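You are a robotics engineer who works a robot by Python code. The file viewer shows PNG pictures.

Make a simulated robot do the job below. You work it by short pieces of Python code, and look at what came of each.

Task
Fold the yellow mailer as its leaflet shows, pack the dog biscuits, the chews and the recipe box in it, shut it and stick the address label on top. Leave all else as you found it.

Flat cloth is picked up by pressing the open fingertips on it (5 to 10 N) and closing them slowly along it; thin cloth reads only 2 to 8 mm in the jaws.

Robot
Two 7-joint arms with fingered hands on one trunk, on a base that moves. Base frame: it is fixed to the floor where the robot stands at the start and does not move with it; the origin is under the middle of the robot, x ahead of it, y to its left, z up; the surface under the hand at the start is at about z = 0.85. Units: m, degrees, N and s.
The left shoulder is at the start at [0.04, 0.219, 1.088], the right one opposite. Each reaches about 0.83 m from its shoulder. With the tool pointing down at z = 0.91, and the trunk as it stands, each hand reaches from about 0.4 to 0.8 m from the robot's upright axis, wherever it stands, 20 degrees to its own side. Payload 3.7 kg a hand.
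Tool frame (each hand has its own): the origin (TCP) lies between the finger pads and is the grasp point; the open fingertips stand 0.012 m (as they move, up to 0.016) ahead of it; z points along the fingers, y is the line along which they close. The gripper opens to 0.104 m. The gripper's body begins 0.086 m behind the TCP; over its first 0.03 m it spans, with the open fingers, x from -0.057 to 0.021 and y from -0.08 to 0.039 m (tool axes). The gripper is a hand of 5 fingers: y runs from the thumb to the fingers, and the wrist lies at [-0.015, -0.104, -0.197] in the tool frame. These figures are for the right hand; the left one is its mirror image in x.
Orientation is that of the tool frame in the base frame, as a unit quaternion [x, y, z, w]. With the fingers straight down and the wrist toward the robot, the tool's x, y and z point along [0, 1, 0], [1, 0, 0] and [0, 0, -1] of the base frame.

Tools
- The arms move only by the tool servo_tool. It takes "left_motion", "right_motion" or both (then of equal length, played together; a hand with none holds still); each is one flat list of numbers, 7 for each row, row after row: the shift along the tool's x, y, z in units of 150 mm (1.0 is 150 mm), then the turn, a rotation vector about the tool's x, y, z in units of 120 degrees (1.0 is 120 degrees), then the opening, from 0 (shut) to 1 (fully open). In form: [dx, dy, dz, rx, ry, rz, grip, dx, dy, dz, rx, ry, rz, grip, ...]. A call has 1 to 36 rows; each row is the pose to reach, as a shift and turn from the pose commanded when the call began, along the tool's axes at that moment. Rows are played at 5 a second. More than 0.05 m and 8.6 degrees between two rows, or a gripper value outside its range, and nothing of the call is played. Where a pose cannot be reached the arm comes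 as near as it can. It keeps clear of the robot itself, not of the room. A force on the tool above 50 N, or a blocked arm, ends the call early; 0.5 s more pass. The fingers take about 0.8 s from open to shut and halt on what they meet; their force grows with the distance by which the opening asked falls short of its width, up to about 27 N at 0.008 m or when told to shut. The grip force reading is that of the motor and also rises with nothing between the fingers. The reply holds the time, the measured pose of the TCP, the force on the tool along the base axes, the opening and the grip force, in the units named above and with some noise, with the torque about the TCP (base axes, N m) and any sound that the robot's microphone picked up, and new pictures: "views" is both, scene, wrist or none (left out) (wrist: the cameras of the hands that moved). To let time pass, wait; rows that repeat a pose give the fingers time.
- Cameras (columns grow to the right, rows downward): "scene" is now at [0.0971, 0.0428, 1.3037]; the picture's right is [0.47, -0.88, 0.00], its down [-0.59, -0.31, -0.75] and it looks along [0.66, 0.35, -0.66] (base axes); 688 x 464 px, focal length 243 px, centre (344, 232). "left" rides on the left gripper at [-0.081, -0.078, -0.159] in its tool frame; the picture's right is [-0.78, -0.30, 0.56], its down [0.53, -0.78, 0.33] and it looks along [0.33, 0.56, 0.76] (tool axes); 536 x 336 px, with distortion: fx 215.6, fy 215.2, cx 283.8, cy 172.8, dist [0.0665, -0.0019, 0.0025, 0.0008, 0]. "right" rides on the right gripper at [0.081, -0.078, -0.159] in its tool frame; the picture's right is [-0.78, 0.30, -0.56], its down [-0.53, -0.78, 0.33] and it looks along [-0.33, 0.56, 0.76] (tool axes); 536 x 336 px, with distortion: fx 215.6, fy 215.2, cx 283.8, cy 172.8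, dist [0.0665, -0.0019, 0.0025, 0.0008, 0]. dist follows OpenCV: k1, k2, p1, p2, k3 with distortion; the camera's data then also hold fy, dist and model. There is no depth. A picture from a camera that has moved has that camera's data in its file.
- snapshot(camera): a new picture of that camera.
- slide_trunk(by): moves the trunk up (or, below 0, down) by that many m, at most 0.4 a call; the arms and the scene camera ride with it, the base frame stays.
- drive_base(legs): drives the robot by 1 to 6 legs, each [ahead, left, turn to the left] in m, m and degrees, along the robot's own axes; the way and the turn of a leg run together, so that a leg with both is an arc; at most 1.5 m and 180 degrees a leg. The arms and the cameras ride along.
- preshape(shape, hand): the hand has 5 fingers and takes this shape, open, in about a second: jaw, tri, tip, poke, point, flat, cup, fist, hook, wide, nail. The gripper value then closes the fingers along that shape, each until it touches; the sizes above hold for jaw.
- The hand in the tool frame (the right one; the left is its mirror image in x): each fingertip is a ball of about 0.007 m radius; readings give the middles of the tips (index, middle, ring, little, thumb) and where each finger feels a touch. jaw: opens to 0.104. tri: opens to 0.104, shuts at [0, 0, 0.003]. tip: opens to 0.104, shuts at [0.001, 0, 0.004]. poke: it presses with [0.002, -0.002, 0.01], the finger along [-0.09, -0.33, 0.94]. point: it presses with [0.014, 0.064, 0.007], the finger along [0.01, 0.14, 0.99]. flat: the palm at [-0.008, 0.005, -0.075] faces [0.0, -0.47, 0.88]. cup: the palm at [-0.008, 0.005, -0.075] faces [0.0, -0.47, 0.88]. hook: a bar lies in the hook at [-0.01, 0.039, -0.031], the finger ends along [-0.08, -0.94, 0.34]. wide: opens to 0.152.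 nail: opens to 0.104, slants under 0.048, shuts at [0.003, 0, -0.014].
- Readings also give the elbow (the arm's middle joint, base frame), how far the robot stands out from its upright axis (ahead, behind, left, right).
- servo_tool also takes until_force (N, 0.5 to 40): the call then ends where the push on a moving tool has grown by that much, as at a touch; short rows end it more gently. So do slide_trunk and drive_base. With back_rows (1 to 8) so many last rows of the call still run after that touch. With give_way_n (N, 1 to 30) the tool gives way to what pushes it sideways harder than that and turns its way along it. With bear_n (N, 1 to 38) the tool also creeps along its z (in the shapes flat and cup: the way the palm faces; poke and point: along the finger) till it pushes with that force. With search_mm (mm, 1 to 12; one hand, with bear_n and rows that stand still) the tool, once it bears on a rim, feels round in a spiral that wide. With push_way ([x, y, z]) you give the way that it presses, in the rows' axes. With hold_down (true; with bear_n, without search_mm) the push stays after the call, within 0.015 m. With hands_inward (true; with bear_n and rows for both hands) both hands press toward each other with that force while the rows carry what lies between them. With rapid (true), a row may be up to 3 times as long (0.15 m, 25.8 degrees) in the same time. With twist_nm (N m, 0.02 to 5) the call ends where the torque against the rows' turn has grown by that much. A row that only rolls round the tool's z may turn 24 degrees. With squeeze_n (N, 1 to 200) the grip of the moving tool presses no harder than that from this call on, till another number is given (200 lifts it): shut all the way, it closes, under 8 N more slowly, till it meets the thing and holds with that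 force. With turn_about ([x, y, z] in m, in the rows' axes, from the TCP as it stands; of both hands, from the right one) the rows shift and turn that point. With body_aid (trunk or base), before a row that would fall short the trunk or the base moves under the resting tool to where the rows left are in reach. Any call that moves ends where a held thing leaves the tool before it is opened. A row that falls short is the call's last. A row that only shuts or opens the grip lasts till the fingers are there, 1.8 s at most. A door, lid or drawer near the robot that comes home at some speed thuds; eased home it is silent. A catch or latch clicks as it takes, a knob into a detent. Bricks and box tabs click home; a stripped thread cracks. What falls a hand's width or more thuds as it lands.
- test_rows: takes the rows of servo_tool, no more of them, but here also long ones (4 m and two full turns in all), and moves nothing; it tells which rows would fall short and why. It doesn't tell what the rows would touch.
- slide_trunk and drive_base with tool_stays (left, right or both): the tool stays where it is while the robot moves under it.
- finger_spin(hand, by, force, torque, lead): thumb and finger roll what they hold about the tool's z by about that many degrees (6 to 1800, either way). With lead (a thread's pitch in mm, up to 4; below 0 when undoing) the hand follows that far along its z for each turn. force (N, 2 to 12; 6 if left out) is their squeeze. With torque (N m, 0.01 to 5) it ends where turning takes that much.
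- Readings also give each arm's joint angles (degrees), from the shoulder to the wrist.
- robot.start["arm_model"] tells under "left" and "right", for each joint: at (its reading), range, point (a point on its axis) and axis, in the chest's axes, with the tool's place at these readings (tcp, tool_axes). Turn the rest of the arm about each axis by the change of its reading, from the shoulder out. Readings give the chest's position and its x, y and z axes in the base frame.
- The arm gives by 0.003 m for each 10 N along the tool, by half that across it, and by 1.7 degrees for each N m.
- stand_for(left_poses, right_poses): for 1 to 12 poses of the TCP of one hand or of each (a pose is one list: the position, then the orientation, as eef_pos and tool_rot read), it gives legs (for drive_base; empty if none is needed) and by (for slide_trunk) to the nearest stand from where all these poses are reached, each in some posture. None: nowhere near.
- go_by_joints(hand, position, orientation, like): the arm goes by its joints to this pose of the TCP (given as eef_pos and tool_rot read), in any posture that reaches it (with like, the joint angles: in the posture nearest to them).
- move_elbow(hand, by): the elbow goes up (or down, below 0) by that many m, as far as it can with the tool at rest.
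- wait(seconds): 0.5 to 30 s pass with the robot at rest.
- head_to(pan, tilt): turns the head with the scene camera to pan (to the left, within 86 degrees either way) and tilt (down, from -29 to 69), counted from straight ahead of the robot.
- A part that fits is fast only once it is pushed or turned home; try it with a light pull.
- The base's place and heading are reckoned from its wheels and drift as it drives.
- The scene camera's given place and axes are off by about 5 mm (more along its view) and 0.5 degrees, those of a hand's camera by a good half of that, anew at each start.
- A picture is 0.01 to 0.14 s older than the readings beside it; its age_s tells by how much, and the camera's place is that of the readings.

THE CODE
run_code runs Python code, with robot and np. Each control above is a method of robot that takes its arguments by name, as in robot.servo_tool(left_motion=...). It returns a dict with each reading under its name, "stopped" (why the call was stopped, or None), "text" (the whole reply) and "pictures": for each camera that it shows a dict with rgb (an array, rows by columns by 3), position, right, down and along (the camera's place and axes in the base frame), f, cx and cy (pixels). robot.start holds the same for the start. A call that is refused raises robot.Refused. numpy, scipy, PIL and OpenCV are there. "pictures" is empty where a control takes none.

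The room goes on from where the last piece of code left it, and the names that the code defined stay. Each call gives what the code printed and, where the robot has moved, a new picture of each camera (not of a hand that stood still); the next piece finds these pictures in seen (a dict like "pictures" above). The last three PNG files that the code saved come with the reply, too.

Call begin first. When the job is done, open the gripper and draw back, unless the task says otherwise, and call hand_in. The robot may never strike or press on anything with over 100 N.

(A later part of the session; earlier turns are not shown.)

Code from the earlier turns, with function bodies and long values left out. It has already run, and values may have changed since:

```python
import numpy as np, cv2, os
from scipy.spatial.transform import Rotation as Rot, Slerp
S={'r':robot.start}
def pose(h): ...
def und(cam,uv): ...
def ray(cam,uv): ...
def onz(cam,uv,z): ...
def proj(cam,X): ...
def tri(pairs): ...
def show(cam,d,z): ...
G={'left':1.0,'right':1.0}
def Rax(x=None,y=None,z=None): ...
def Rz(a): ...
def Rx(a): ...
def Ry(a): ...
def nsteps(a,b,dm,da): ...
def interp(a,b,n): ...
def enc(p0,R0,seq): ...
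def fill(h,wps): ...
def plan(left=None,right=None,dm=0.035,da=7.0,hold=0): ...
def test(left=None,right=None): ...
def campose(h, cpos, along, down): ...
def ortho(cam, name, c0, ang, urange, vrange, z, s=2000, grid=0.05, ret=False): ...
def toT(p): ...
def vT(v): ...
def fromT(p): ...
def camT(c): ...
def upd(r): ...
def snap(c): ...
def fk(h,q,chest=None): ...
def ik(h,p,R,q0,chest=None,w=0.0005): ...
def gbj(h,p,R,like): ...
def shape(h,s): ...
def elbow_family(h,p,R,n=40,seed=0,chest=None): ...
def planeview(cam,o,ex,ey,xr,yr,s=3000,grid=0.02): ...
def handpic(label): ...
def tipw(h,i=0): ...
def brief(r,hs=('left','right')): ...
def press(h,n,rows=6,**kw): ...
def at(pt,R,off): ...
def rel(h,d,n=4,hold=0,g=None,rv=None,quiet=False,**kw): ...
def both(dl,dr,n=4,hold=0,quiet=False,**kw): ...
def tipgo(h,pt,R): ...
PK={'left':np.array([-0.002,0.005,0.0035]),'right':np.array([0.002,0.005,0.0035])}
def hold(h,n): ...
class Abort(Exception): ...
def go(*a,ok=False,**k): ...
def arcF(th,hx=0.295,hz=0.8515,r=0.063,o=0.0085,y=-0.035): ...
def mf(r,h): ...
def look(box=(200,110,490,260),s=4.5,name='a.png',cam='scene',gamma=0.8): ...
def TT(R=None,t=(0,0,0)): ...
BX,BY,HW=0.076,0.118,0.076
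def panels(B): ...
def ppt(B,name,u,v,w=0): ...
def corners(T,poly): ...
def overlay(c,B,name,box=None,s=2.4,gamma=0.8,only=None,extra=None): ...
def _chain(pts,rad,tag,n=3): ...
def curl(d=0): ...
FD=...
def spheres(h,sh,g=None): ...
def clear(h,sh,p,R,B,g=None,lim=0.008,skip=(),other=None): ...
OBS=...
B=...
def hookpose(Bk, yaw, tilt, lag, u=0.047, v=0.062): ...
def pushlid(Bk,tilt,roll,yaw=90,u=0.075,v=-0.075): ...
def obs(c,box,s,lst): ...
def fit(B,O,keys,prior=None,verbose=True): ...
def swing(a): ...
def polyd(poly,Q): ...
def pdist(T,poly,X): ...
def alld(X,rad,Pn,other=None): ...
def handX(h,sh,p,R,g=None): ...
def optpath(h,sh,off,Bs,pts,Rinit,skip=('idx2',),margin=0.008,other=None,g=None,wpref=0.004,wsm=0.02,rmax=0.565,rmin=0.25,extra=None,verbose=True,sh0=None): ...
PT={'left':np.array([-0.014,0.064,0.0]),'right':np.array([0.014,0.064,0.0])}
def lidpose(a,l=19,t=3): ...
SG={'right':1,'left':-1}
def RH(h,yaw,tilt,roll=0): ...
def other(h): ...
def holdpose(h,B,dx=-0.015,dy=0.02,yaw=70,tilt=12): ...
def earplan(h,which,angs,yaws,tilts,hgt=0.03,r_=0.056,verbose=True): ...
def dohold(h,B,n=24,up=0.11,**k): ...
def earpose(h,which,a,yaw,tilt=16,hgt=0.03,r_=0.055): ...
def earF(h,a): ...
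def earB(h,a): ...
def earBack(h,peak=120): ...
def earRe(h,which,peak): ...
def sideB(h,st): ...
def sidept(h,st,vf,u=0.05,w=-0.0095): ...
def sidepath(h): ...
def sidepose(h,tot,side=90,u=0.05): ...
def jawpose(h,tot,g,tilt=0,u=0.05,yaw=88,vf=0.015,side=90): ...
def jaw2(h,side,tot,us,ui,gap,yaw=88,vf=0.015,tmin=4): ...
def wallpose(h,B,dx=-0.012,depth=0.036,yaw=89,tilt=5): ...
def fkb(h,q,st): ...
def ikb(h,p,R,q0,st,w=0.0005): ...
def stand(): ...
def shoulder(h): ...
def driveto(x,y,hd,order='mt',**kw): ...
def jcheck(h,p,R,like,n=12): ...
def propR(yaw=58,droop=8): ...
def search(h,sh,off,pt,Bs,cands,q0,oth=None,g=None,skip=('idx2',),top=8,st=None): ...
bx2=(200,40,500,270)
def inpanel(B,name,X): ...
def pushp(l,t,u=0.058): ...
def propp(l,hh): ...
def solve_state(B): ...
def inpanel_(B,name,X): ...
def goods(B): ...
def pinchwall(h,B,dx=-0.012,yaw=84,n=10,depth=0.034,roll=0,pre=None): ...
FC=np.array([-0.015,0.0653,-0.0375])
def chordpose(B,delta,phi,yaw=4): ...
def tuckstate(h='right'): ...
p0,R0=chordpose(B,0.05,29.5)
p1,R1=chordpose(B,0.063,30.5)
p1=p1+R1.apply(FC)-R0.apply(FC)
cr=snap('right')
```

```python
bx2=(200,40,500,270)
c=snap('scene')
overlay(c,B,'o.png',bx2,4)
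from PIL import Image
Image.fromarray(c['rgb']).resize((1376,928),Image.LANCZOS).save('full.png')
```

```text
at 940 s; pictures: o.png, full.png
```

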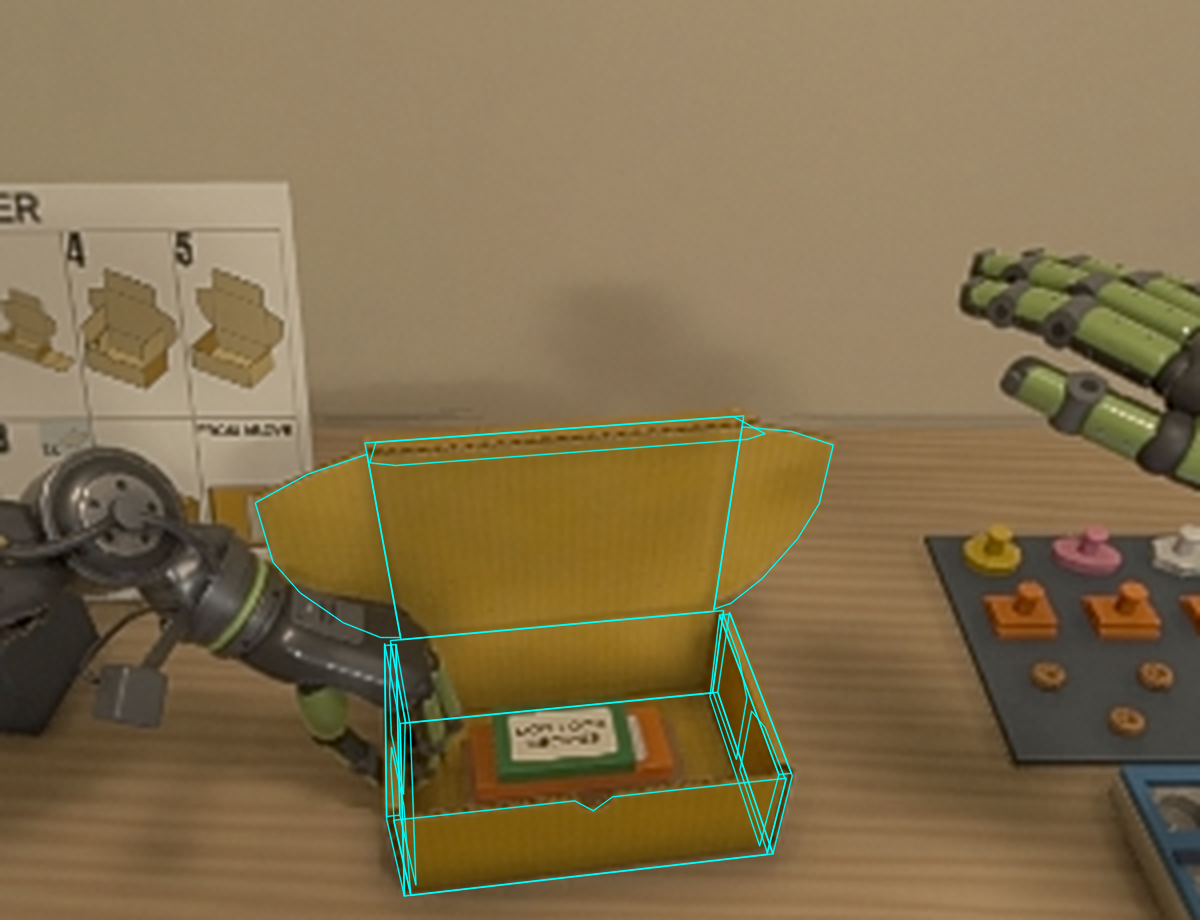

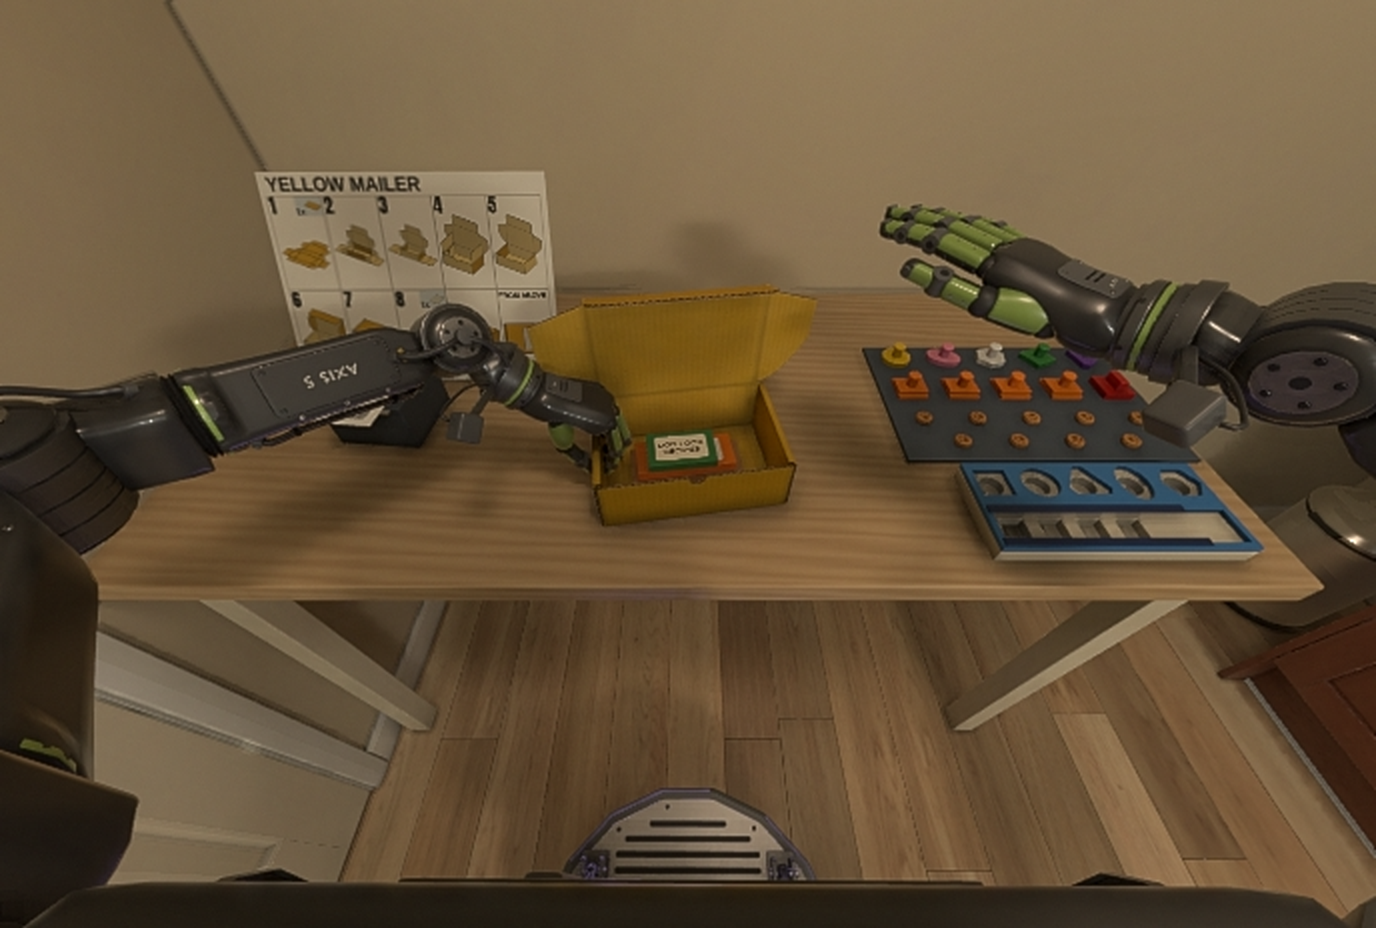

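```python
goods(B)
h='right'
pl,Rl=pose('left')
angs=[-14,5,25,45,65,85,105]
lids=[4,8,10,10,8,6,4]
Bs=[dict(B,dR=a,lid=l) for a,l in zip(angs,lids)]
pts=[ppt(b,'dR',0.052,0.075,-0.0085) for b in Bs]
print(np.round(pts,3))
print(FD.keys())
for sh,off,g in (('point',PT[h],None),('jaw',np.array([0.006,0.059,0.003]),1.0)):
    Ri=[RH(h,y,t,r) for y,t,r in zip([10,15,20,30,40,50,60],[0,0,5,10,15,20,25],[40,40,40,35,30,25,20])]
    print(sh)
    W=optpath(h,sh,off,Bs,pts,Ri,other=('left','jaw',pl,Rl,0.05),g=g)
    globals()['W_'+sh]=W
```

```text
[[ 0.619 -0.144  1.004]
 [ 0.598 -0.151  1.003]
 [ 0.577 -0.152  1.   ]
 [ 0.56  -0.146  0.998]
 [ 0.548 -0.134  0.998]
 [ 0.541 -0.119  0.999]
 [ 0.539 -0.1    1.001]]
dict_keys(['nail', 'poke', 'point', 'jaw', 'jaw0', 'flat', 'hook'])
point
0 [ 0.571 -0.186  0.992] [32. -2. 41.] [75, 36, -58, 52, 115, -73, -12] 0.0 [ 0.26 -0.4   1.09] {'idx1-dR': 3, 'idx2-dR': 0}
1 [ 0.55  -0.193  0.99 ] [32. -4. 40.] [71, 42, -58, 62, 115, -70, -10] 0.0 [ 0.24 -0.42  1.08] {'idx2-dR': 0}
2 [ 0.53  -0.195  0.985] [33. -6. 39.] [68, 46, -57, 70, 116, -67, -9] 0.0 [ 0.22 -0.44  1.07] {'idx2-dR': 0}
3 [ 0.514 -0.19   0.981] [34. -7. 38.] [66, 49, -56, 76, 116, -64, -9] 0.0 [ 0.21 -0.45  1.07] {'idx2-dR': 0}
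4 [ 0.504 -0.179  0.98 ] [35. -9. 37.] [65, 50, -56, 80, 115, -62, -9] 0.0 [ 0.2  -0.46  1.06] {'idx2-dR': 0}
5 [ 0.498 -0.164  0.98 ] [ 36. -10.  36.] [64, 50, -56, 83, 114, -60, -8] 0.0 [ 0.2  -0.46  1.06] {'idx2-dR': 0}
6 [ 0.497 -0.147  0.981] [ 37. -10.  36.] [64, 48, -57, 84, 113, -58, -7] 0.0 [ 0.21 -0.45  1.06] {'idx2-dR': 0}
jaw
0 [ 0.569 -0.176  1.008] [27.  5. 46.] [77, 35, -61, 52, 114, -75, 1] 0.0 [ 0.27 -0.39  1.1 ] {'idx1-dR': 0, 'idx2-dR': 0, 'mid2-dR': -1}
1 [ 0.548 -0.183  1.004] [27.  3. 44.] [74, 41, -60, 63, 114, -71, 2] 0.0 [ 0.25 -0.42  1.09] {'idx2-dR': 0, 'mid2-dR': 3}
2 [ 0.528 -0.185  0.999] [28.  0. 43.] [71, 46, -59, 71, 114, -68, 1] 0.0 [ 0.23 -0.44  1.08] {'idx2-dR': 0}
3 [ 0.512 -0.181  0.994] [30. -2. 41.] [69, 49, -58, 77, 114, -65, 0] 0.0 [ 0.21 -0.45  1.08] {'idx2-dR': 0}
4 [ 0.501 -0.171  0.992] [32. -4. 40.] [67, 50, -58, 81, 114, -63, 0] 0.0 [ 0.21 -0.46  1.07] {'idx2-dR': 0}
5 [ 0.495 -0.156  0.991] [33. -6. 39.] [66, 50, -58, 84, 113, -61, 0] 0.0 [ 0.21 -0.45  1.07] {'idx2-dR': 0}
6 [ 0.495 -0.139  0.992] [34. -7. 38.] [67, 48, -58, 85, 111, -59, 1] 0.0 [ 0.21 -0.45  1.07] {'idx2-dR': 0}
at 940 s; pictures: none, as the robot has not moved
```

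```python
h='right'
shape(h,'point'); G[h]=0
R0=RH(h,25,0,45)
tip0=ppt(dict(B,dR=-14),'dR',0.052,0.075,-0.0085)
pre=tip0+np.array([0.012,-0.055,0.02])
p0=at(pre,R0,PT[h])
pc,Rc=pose(h)
print(p0,ik(h,p0,R0,S['r']['right_joint angles']))
for t in np.linspace(0,1,6):
    p=pc+(p0-pc)*t; R=Rot.from_rotvec((R0*Rc.inv()).as_rotvec()*t)*Rc
    print(t,clear(h,'point',p,R,B,lim=0.015,other=('left','jaw',pl,Rl,0.05)))
```

```text
right point 0.0 [[0.0142, 0.0641, -0.0008], [-0.01, -0.0065, -0.0545], [-0.0249, -0.0092, -0.0603], [-0.0369, -0.0096, -0.0616], [0.0179, 0.0326, -0.026]]
[ 0.5773 -0.2345  1.0146] (array([ 76.5,  39.2, -56.7,  47.8, 115.7, -76.3,  -7.8]), 0.0, 0.0, array([ 0.256, -0.411,  1.098]))
0.0 {}
0.2 {}
0.4 {}
0.6000000000000001 {}
0.8 {}
1.0 {}
at 941 s; pictures: scene, right
```

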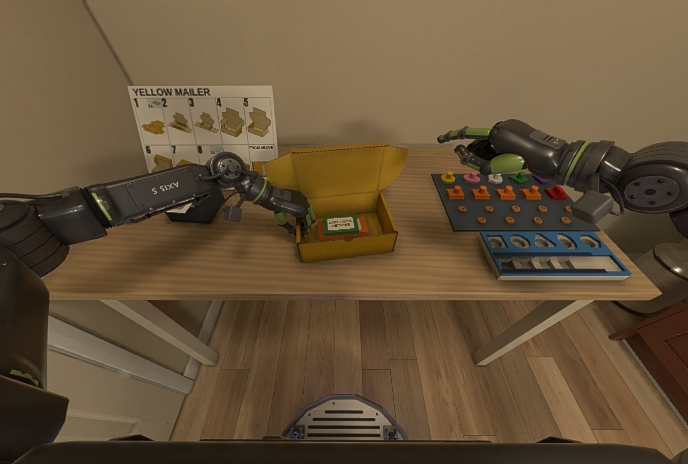

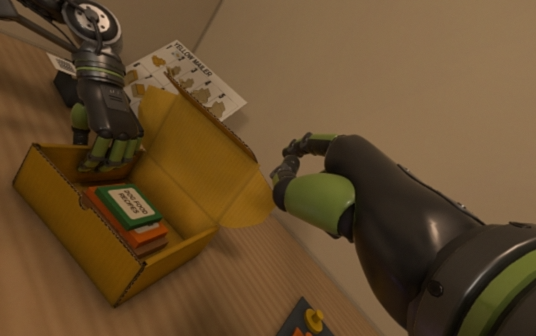

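```python
r=go(right=[(p0,R0,0)],dm=0.03,da=6)
c=snap('right'); overlay(c,B,'o.png',None,2.2,extra=np.array([tip0,tipw('right')]))
```

```text
R p=[ 0.5755 -0.2354  1.0152] F=[-0.4 -0.4 -0.4] w=0.0961 gf=0.0 q=[78, 41, -62, 49, 120, -75, -9] el=[ 0.25 -0.42  1.11]
  >> left_still pressing with: 10 | left_touch: [[-0.0049, 0.0042, 0.0022], [0.0106, 0.0024, 0.0028], [0.0277, 0.0043, -0.0009], [0.044, 0.0035, -0.0128], [-0.0001, -0.0064, 0.0025]]
at 944 s; pictures: scene, right, o.png
```

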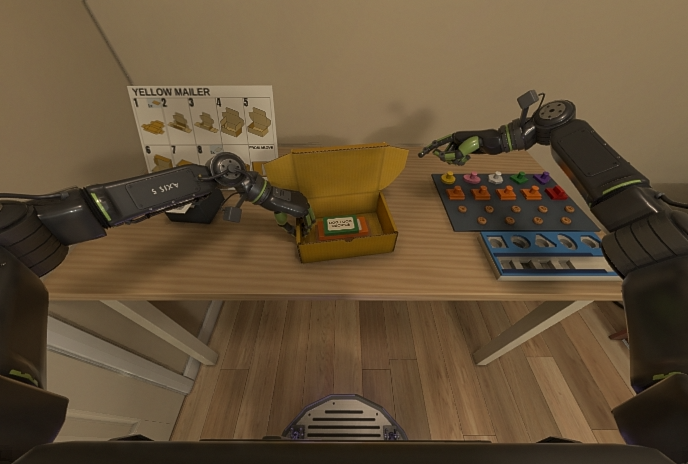

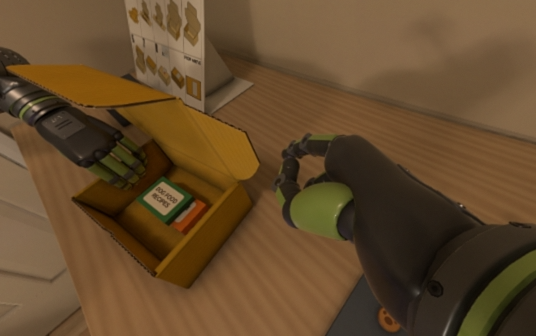

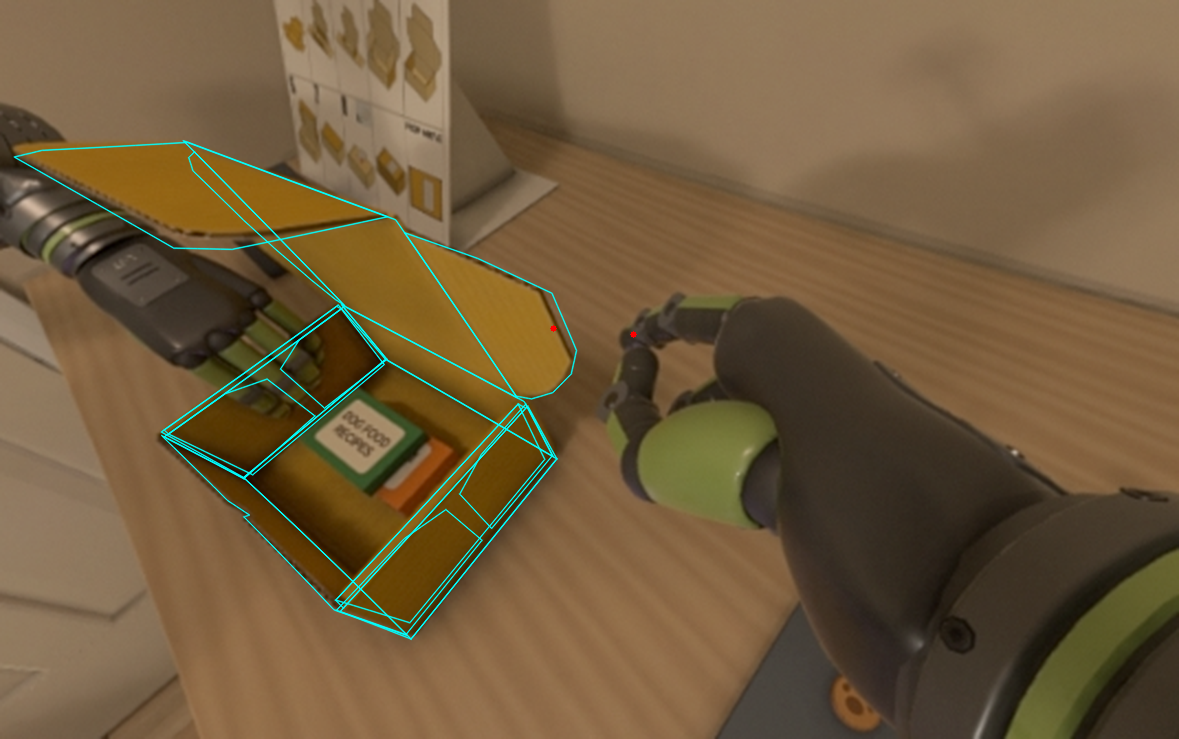

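```python
def dpath(h,B,angs,lids,yaws,tilts,rolls,u=0.052,hh=0.075,w=-0.0085,oth=None):
    n='dR' if h=='right' else 'dL'; W=[]
    for a,l,y,t,ro in zip(angs,lids,yaws,tilts,rolls):
        b=dict(B,lid=l,**{n:a}); R=RH(h,y,t,ro); p=at(ppt(b,n,u,hh*SG[h],w),R,PT[h]); W.append((p,R,0))
        print(a,p.round(3),clear(h,'point',p,R,b,lim=0.005,other=oth))
    return W
oth=('left','jaw',pl,Rl,0.05)
pa=at(tip0+[0.009,0,0],R0,PT[h]); print(clear(h,'point',pa,R0,B,lim=0.01))
W=dpath('right',B,[-14,5,25,45],[4,8,10,10],[25,28,31,34],[0,-2,-4,-6],[45,43,40,38],oth=oth)
r=go(right=[(pa,R0,0)]+W,dm=0.008,da=4,hold=1)
print(r['right_touch'])
c=snap('right'); overlay(c,dict(B,dR=45,lid=10),'o.png',None,2.2,extra=np.array([tipw('right')]))
```

```text
{'idx2-dR': 8, 'thb2-dR': 5}
-14 [ 0.565 -0.18   0.995] {'idx1-dR': 2, 'idx2-dR': 0}
5 [ 0.546 -0.19   0.996] {'idx2-dR': 0}
25 [ 0.527 -0.194  0.996] {'idx2-dR': 0}
45 [ 0.513 -0.191  0.996] {'idx2-dR': 0}
 R p=[ 0.5147 -0.1924  0.9952] F=[ 1.1 -1.8  0.3] w=0.0961 gf=0.1 q=[78, 46, -67, 70, 116, -73, 0] el=[ 0.23 -0.44  1.1 ]
  >> left_still pressing with: 10 | left_touch: [[-0.0085, 0.0042, 0.0027], [0.0118, 0.0024, 0.0038], [0.0288, 0.0044, 0.0005], [0.0427, 0.005, -0.0121], [-0.0005, -0.0057, 0.0014]] | right_touch: [[0.0152, 0.0573, 0.0035], -, -, -, -]
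[[0.0152, 0.0573, 0.0035], None, None, None, None]
at 949 s; pictures: scene, right, o.png
```

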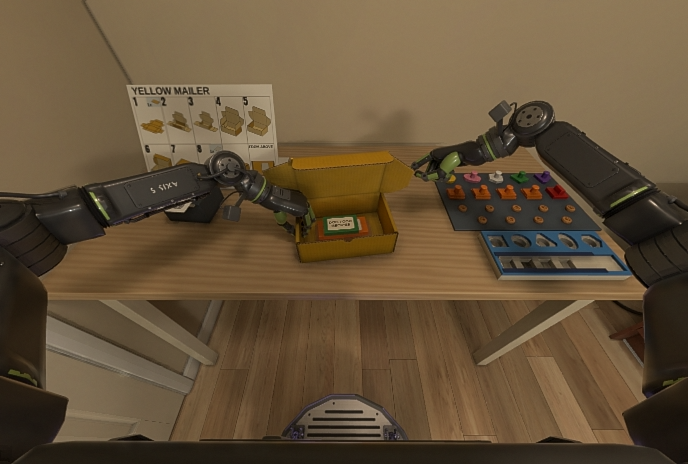

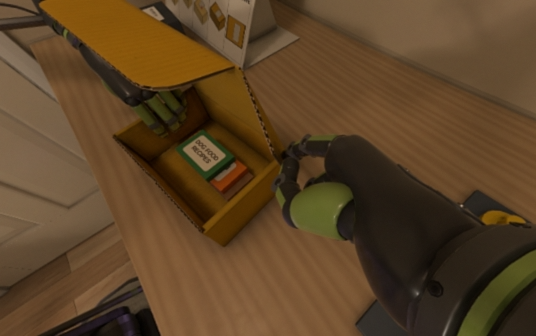

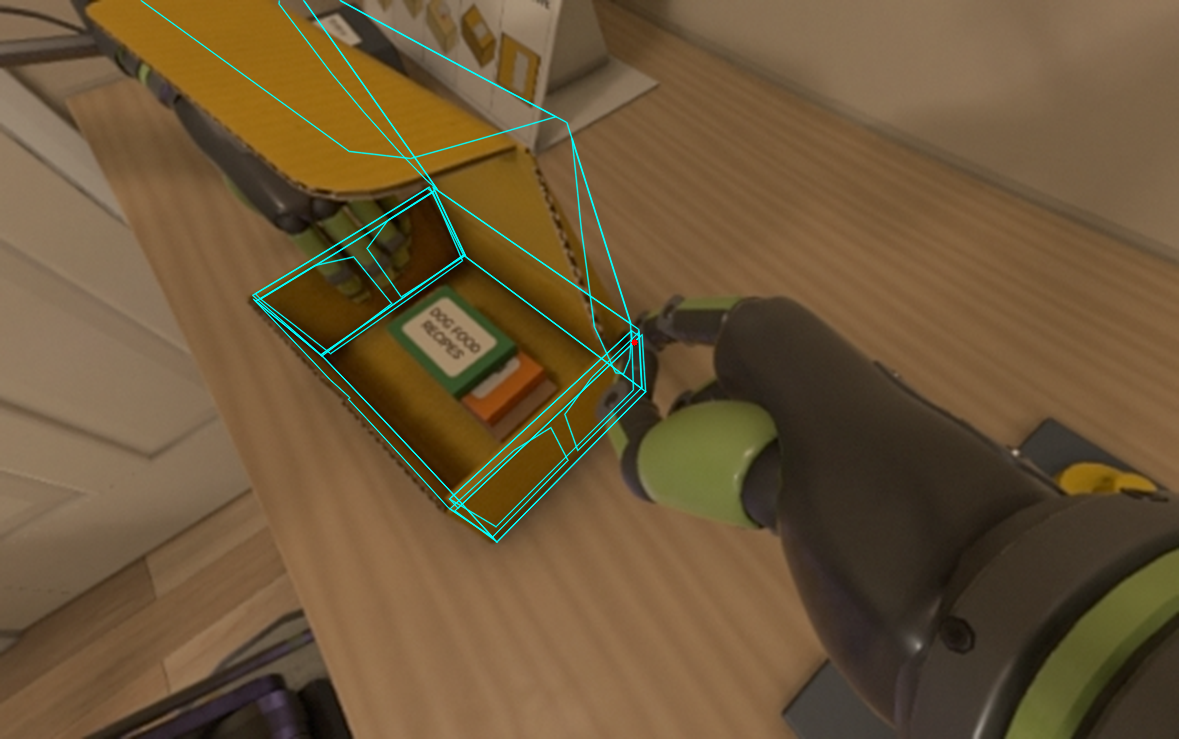

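```python
cs=look(bx2,4,'a.png'); cr=look((150,20,400,260),4,'b.png',cam='right')
```

```text
at 949 s; pictures: a.png, b.png
```

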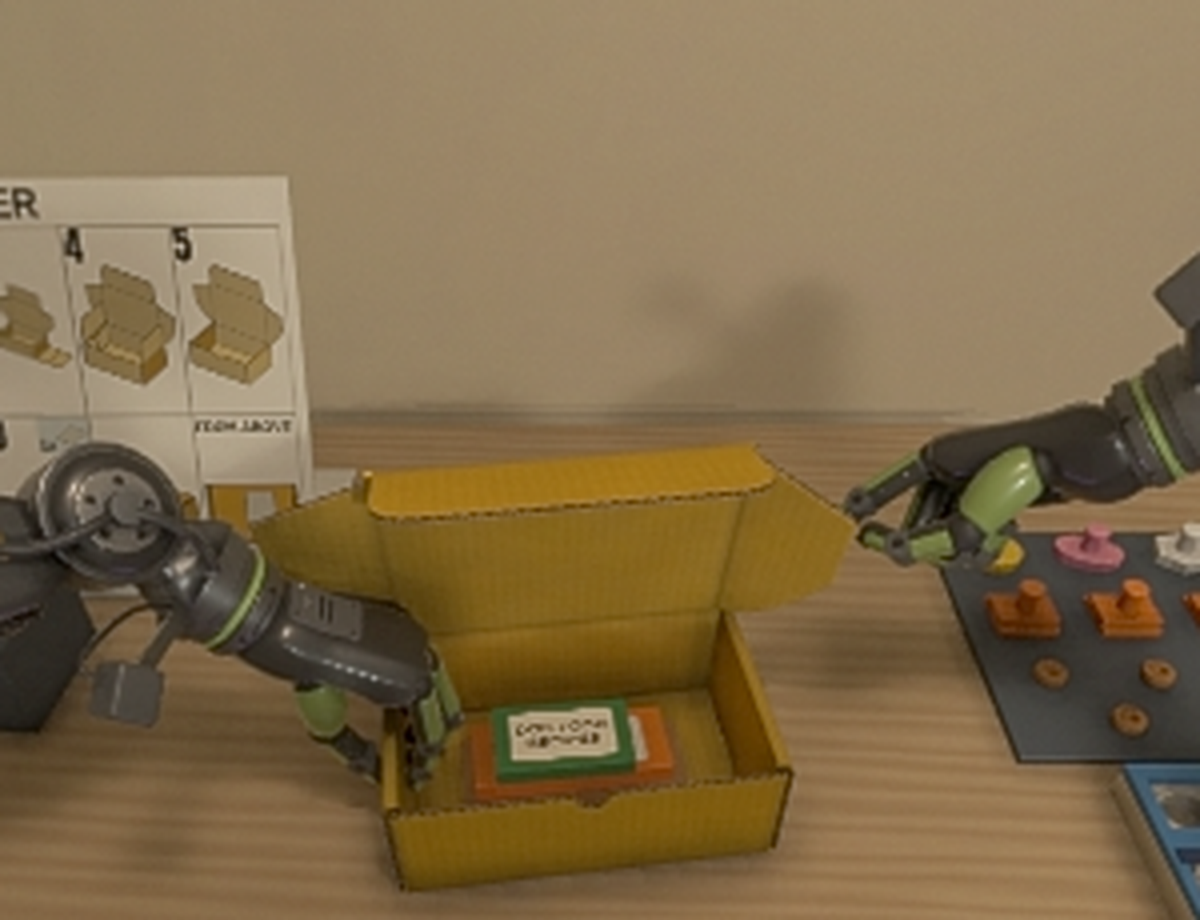

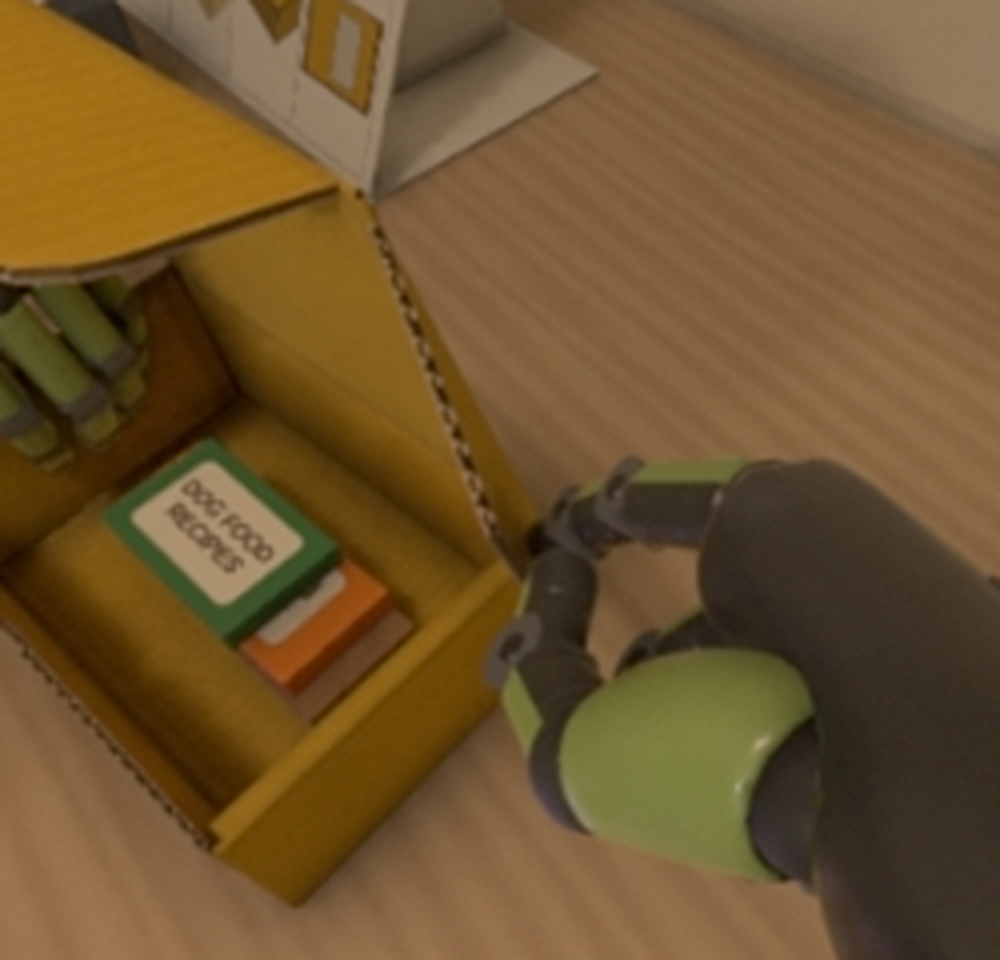

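```python
O=obs(cs,bx2,4,[('front',HW-.011,0,(592,807)),('sR',HW,-BX,(792,772)),('sL',HW,BX,(386,818)),('lid',.148,-.107,(755,447)),('lid',.148,.107,(365,474)),('dR',.068,.113,(855,522)),('dL',.068,-.113,(250,525)),('tuck',.072,.088,(398,516)),('tuck',.072,-.088,(745,492))])
O+=obs(cr,(150,20,400,260),4,[('lid',.148,-.107,(352,185)),('sR',HW,-BX,(222,855))])
B1=fit(dict(B,lid=20,dR=35),O,['x','y','yaw','lid','dR','dL','tuck'])
print(inpanel(B1,'dR',tipw('right')))
print(clear('left','jaw',*pose('left'),B1,0.05,lim=0.02))
```

```text
{'x': 0.5039, 'y': -0.0009, 'yaw': 7.8, 'lid': 15.7, 'dR': 25.7, 'dL': -3.7, 'tuck': 60.8}
 res mm [1.7 1.6 2.1 0.3 2.1 1.4 0.9 2.  6.5 4.6 2.6]
[0.0536 0.076  0.0005]
{'idx0-eFL': 12, 'idx1-eFL': 5, 'idx2-eFL': 3, 'mid1-eFL': 13, 'mid2-eFL': 4, 'rng1-eFL': 20, 'rng2-eFL': 15, 'thb1-eFL': 2, 'thb2-eFL': 0, 'idx2-eBL': 19, 'mid1-eBL': 14, 'mid2-eBL': 6, 'rng1-eBL': 12, 'rng2-eBL': 4, 'lit0-eBL': 17, 'lit1-eBL': 8, 'lit2-eBL': 4, 'thb1-eBL': 13, 'thb2-eBL': 12, 'palm0-lid': 18, 'palm0-dL': 18, 'idx0-sL': 12, 'idx1-sL': 7, 'idx2-sL': 5, 'mid1-sL': 14, 'mid2-sL': 5, 'rng1-sL': 14, 'rng2-sL': 6, 'lit0-sL': 17, 'lit1-sL': 10, 'lit2-sL': 6, 'thb0-sL': 17, 'thb1-sL': 1, 'thb2-sL': -2, 'idx0-tL': 5, 'idx1-tL': 3, 'idx2-tL': 18, 'mid0-tL': 18, 'mid1-tL': 15, 'rng0-tL': 14, 'rng1-tL': 11, 'rng2-tL': 18, 'lit0-tL': 11, 'lit1-tL': 3, 'lit2-tL': 5, 'thb0-tL': 17, 'thb1-tL': 6, 'thb2-tL': 15, 'idx0-iL': 5, 'idx1-iL': -1, 'idx2-iL': -3, 'mid0-iL': 18, 'mid1-iL': 6, 'mid2-iL': -3, 'rng0-iL': 14, 'rng1-iL': 6, 'rng2-iL': -2, 'lit0-iL': 11, 'lit1-iL': 3, 'lit2-iL': -1, 'thb1-iL': 8, 'thb2-iL': 6}
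at 949 s; pictures: none, as the robot has not moved
```

```python
B.update(x=0.504,y=-0.0012,tuck=63)
W=dpath('right',B,[45,62,80],[16,12,9],[35,38,42],[-6,-8,-9],[38,37,35],oth=oth)
r=go(right=W,dm=0.006,da=4,hold=1)
print(r['right_touch'])
c=snap('right'); overlay(c,dict(B,dR=80,lid=9),'o.png',None,2.2,extra=np.array([tipw('right')]))
c=snap('scene'); overlay(c,dict(B,dR=80,lid=9),'o2.png',bx2,4,extra=np.array([tipw('right')]))
```

```text
45 [ 0.506 -0.192  0.991] {'idx2-dR': 0}
62 [ 0.501 -0.184  0.995] {'idx2-dR': 0}
80 [ 0.498 -0.174  0.998] {'idx2-dR': 0}
 R p=[ 0.4974 -0.1728  0.9974] F=[ 0.9 -2.1  0.1] w=0.0961 gf=0.1 q=[79, 42, -68, 69, 114, -79, -3] el=[ 0.25 -0.42  1.11]
  >> left_still pressing with: 10 | left_touch: [[-0.0063, 0.003, 0.0016], [0.012, 0.0026, 0.003], [0.0282, 0.0029, -0.0005], [0.0437, 0.0038, -0.0117], [0.0002, -0.007, 0.0023]] | right_touch: [[0.0182, 0.0661, 0.0052], -, -, -, -]
[[0.0182, 0.0661, 0.0052], None, None, None, None]
at 951 s; pictures: scene, right, o.png, o2.png
```

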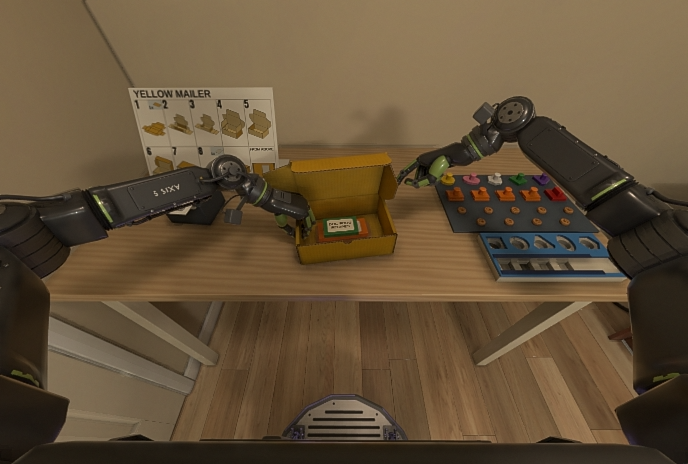

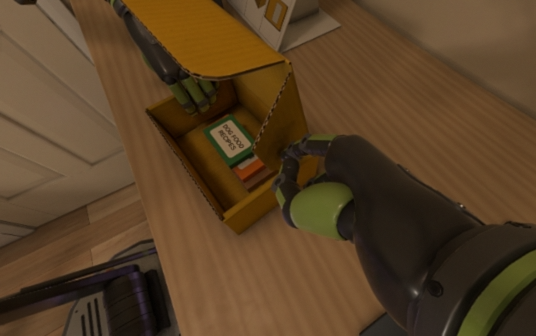

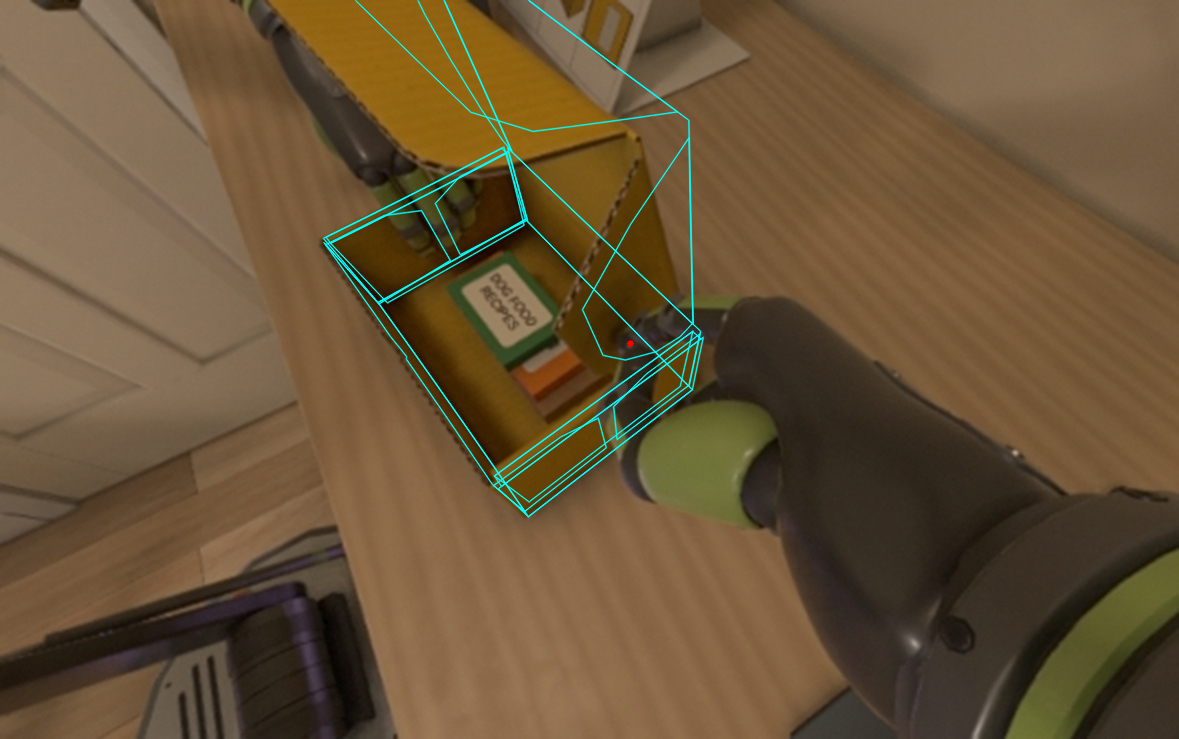

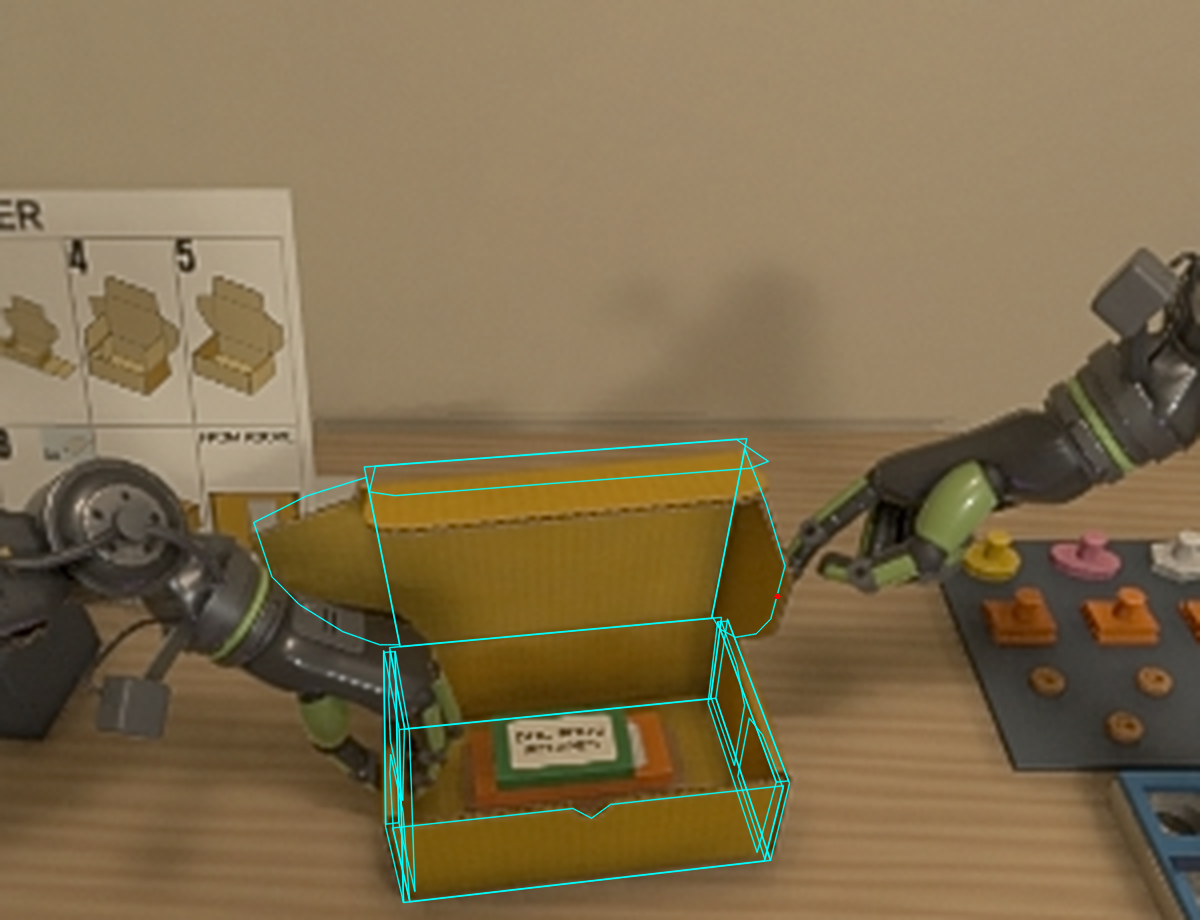

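```python
b=dict(B,lid=17,dR=78); print(inpanel(b,'dR',tipw('right')))
W=dpath('right',B,[90,106],[16,15],[44,46],[-9,-9],[35,35],u=0.045,hh=0.08,oth=oth)
r=go(right=W,dm=0.005,da=4,hold=2)
print(r['right_touch'])
b=dict(B,dR=106,lid=15)
c=snap('right'); overlay(c,b,'o.png',(100,0,400,260),4,extra=np.array([tipw('right')]))
c=snap('scene'); overlay(c,b,'o2.png',bx2,4,extra=np.array([tipw('right')]))
```

```text
[ 0.0463  0.0818 -0.0092]
90 [ 0.494 -0.167  0.996] {'idx1-dR': 4, 'idx2-dR': 0}
106 [ 0.495 -0.155  0.997] {'idx1-dR': -1, 'idx2-dR': 0}
 R p=[ 0.495  -0.1532  0.9968] F=[-0.1 -1.9 -0.2] w=0.0961 gf=0.0 q=[80, 39, -68, 68, 114, -81, -5] el=[ 0.26 -0.4   1.12]
  >> left_mean force: [-2.31, 0.6, 9.52] | left_still pressing with: 10 | left_touch: [[-0.0046, 0.0034, 0.0029], [0.0114, 0.003, 0.0033], [0.0291, 0.0031, 0.0003], [0.0439, 0.0042, -0.013], [-0.0001, -0.0065, 0.0017]] | right_mean force: [0.43, -1.18, 0.01] | right_touch: [[0.0185, 0.0668, 0.0055], -, -, -, -]
[[0.0185, 0.0668, 0.0055], None, None, None, None]
at 952 s; pictures: scene, right, o.png, o2.png
```

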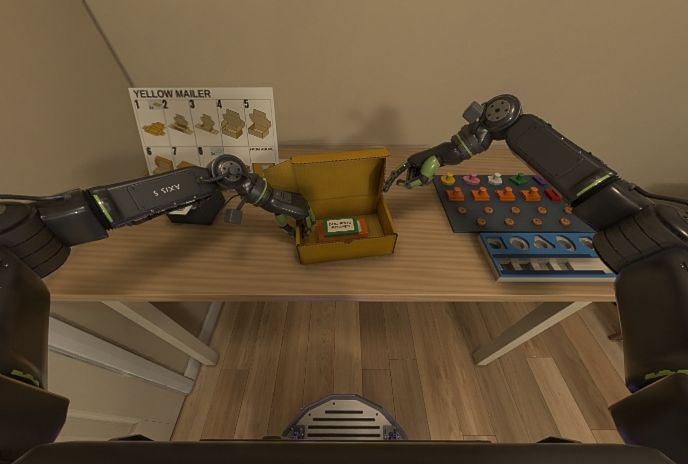

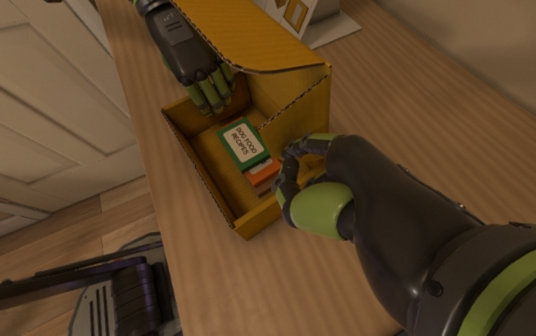

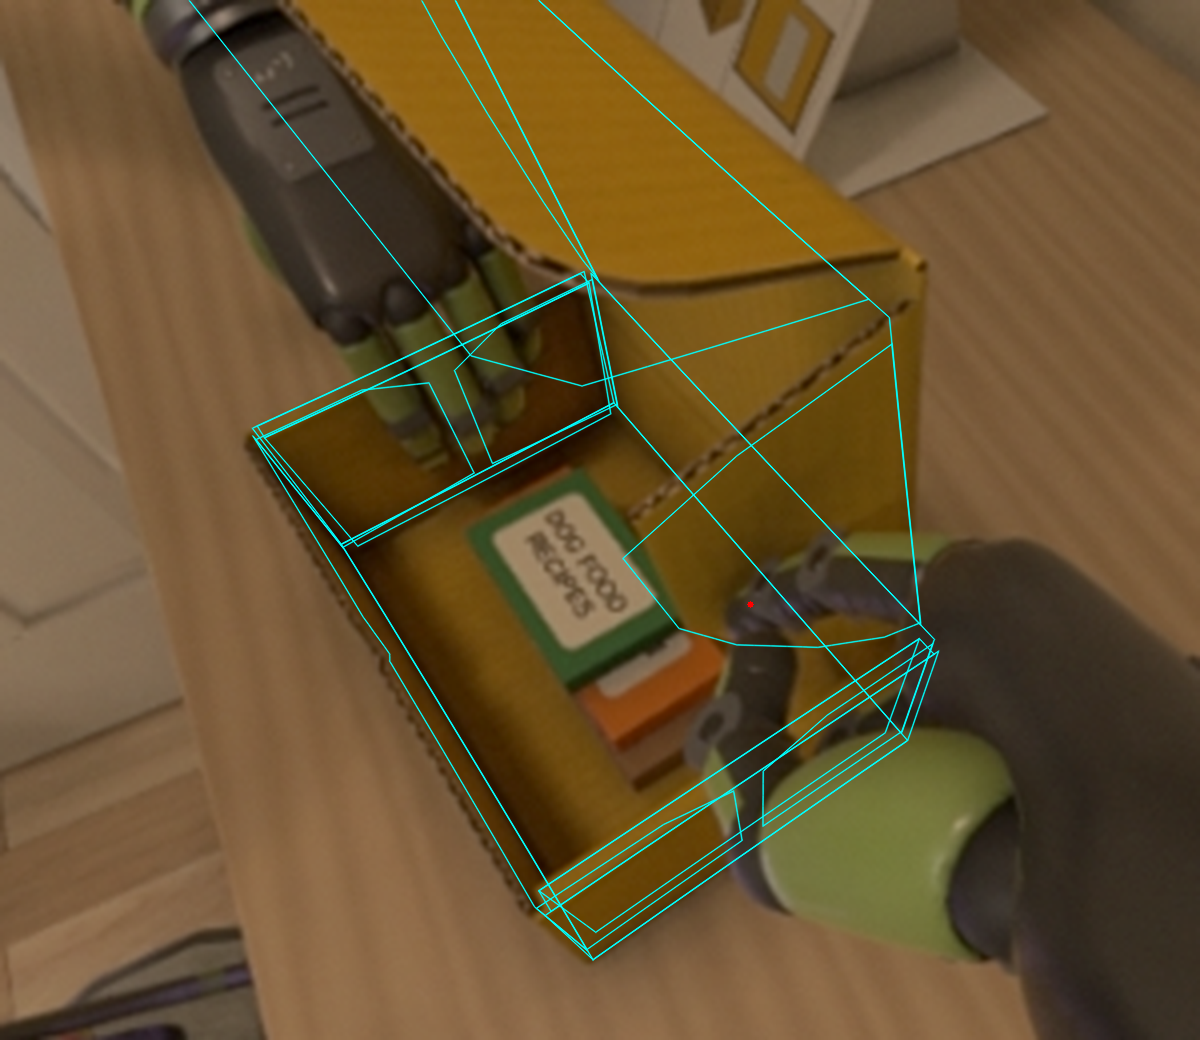

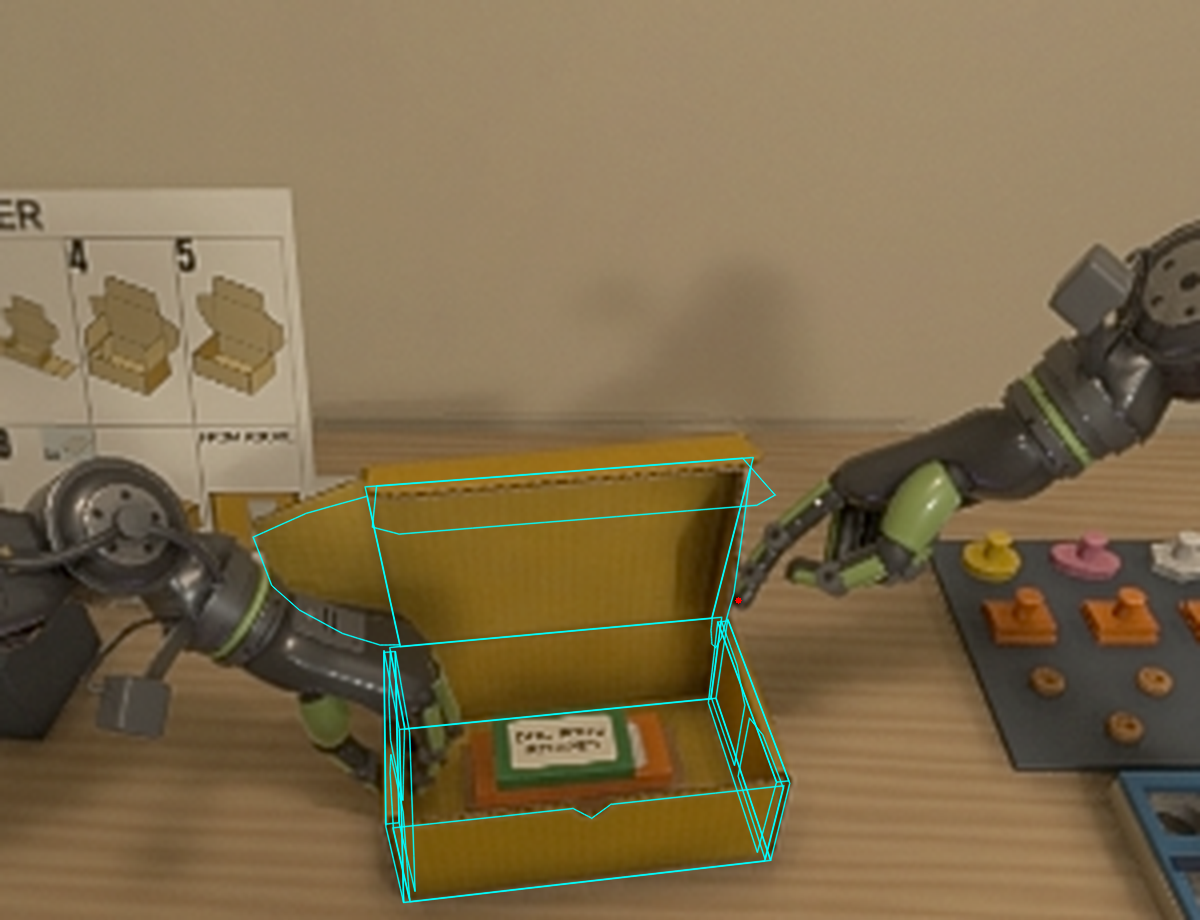

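```python
p,R=pose('right')
d=Rz(B['yaw']).apply([0,-1,0])
r=go(right=[(p+d*0.05,R,0),(p+d*0.07+[-0.01,0,0.01],R,0)],dm=0.01,hold=2)
b=dict(B,dR=72,lid=6)
cr=snap('right'); overlay(cr,b,'o.png',(100,0,400,260),4)
cs=snap('scene'); overlay(cs,b,'o2.png',bx2,4)
```

```text
R p=[ 0.496  -0.2234  1.007 ] F=[-1.2 -0.7  0.3] w=0.0961 gf=0.0 q=[80, 43, -66, 62, 115, -88, -12] el=[ 0.25 -0.43  1.12]
  >> left_mean force: [-1.39, -0.54, 9.97] | left_still pressing with: 10 | left_touch: [[-0.005, 0.0019, 0.0019], [0.0111, 0.0026, 0.0031], [0.0266, 0.0014, -0.0003], [0.0429, 0.0034, -0.0132], [-0.0003, -0.0059, 0.0018]] | right_mean force: [-0.3, 0.03, 0.27]
at 955 s; pictures: scene, right, o.png, o2.png
```

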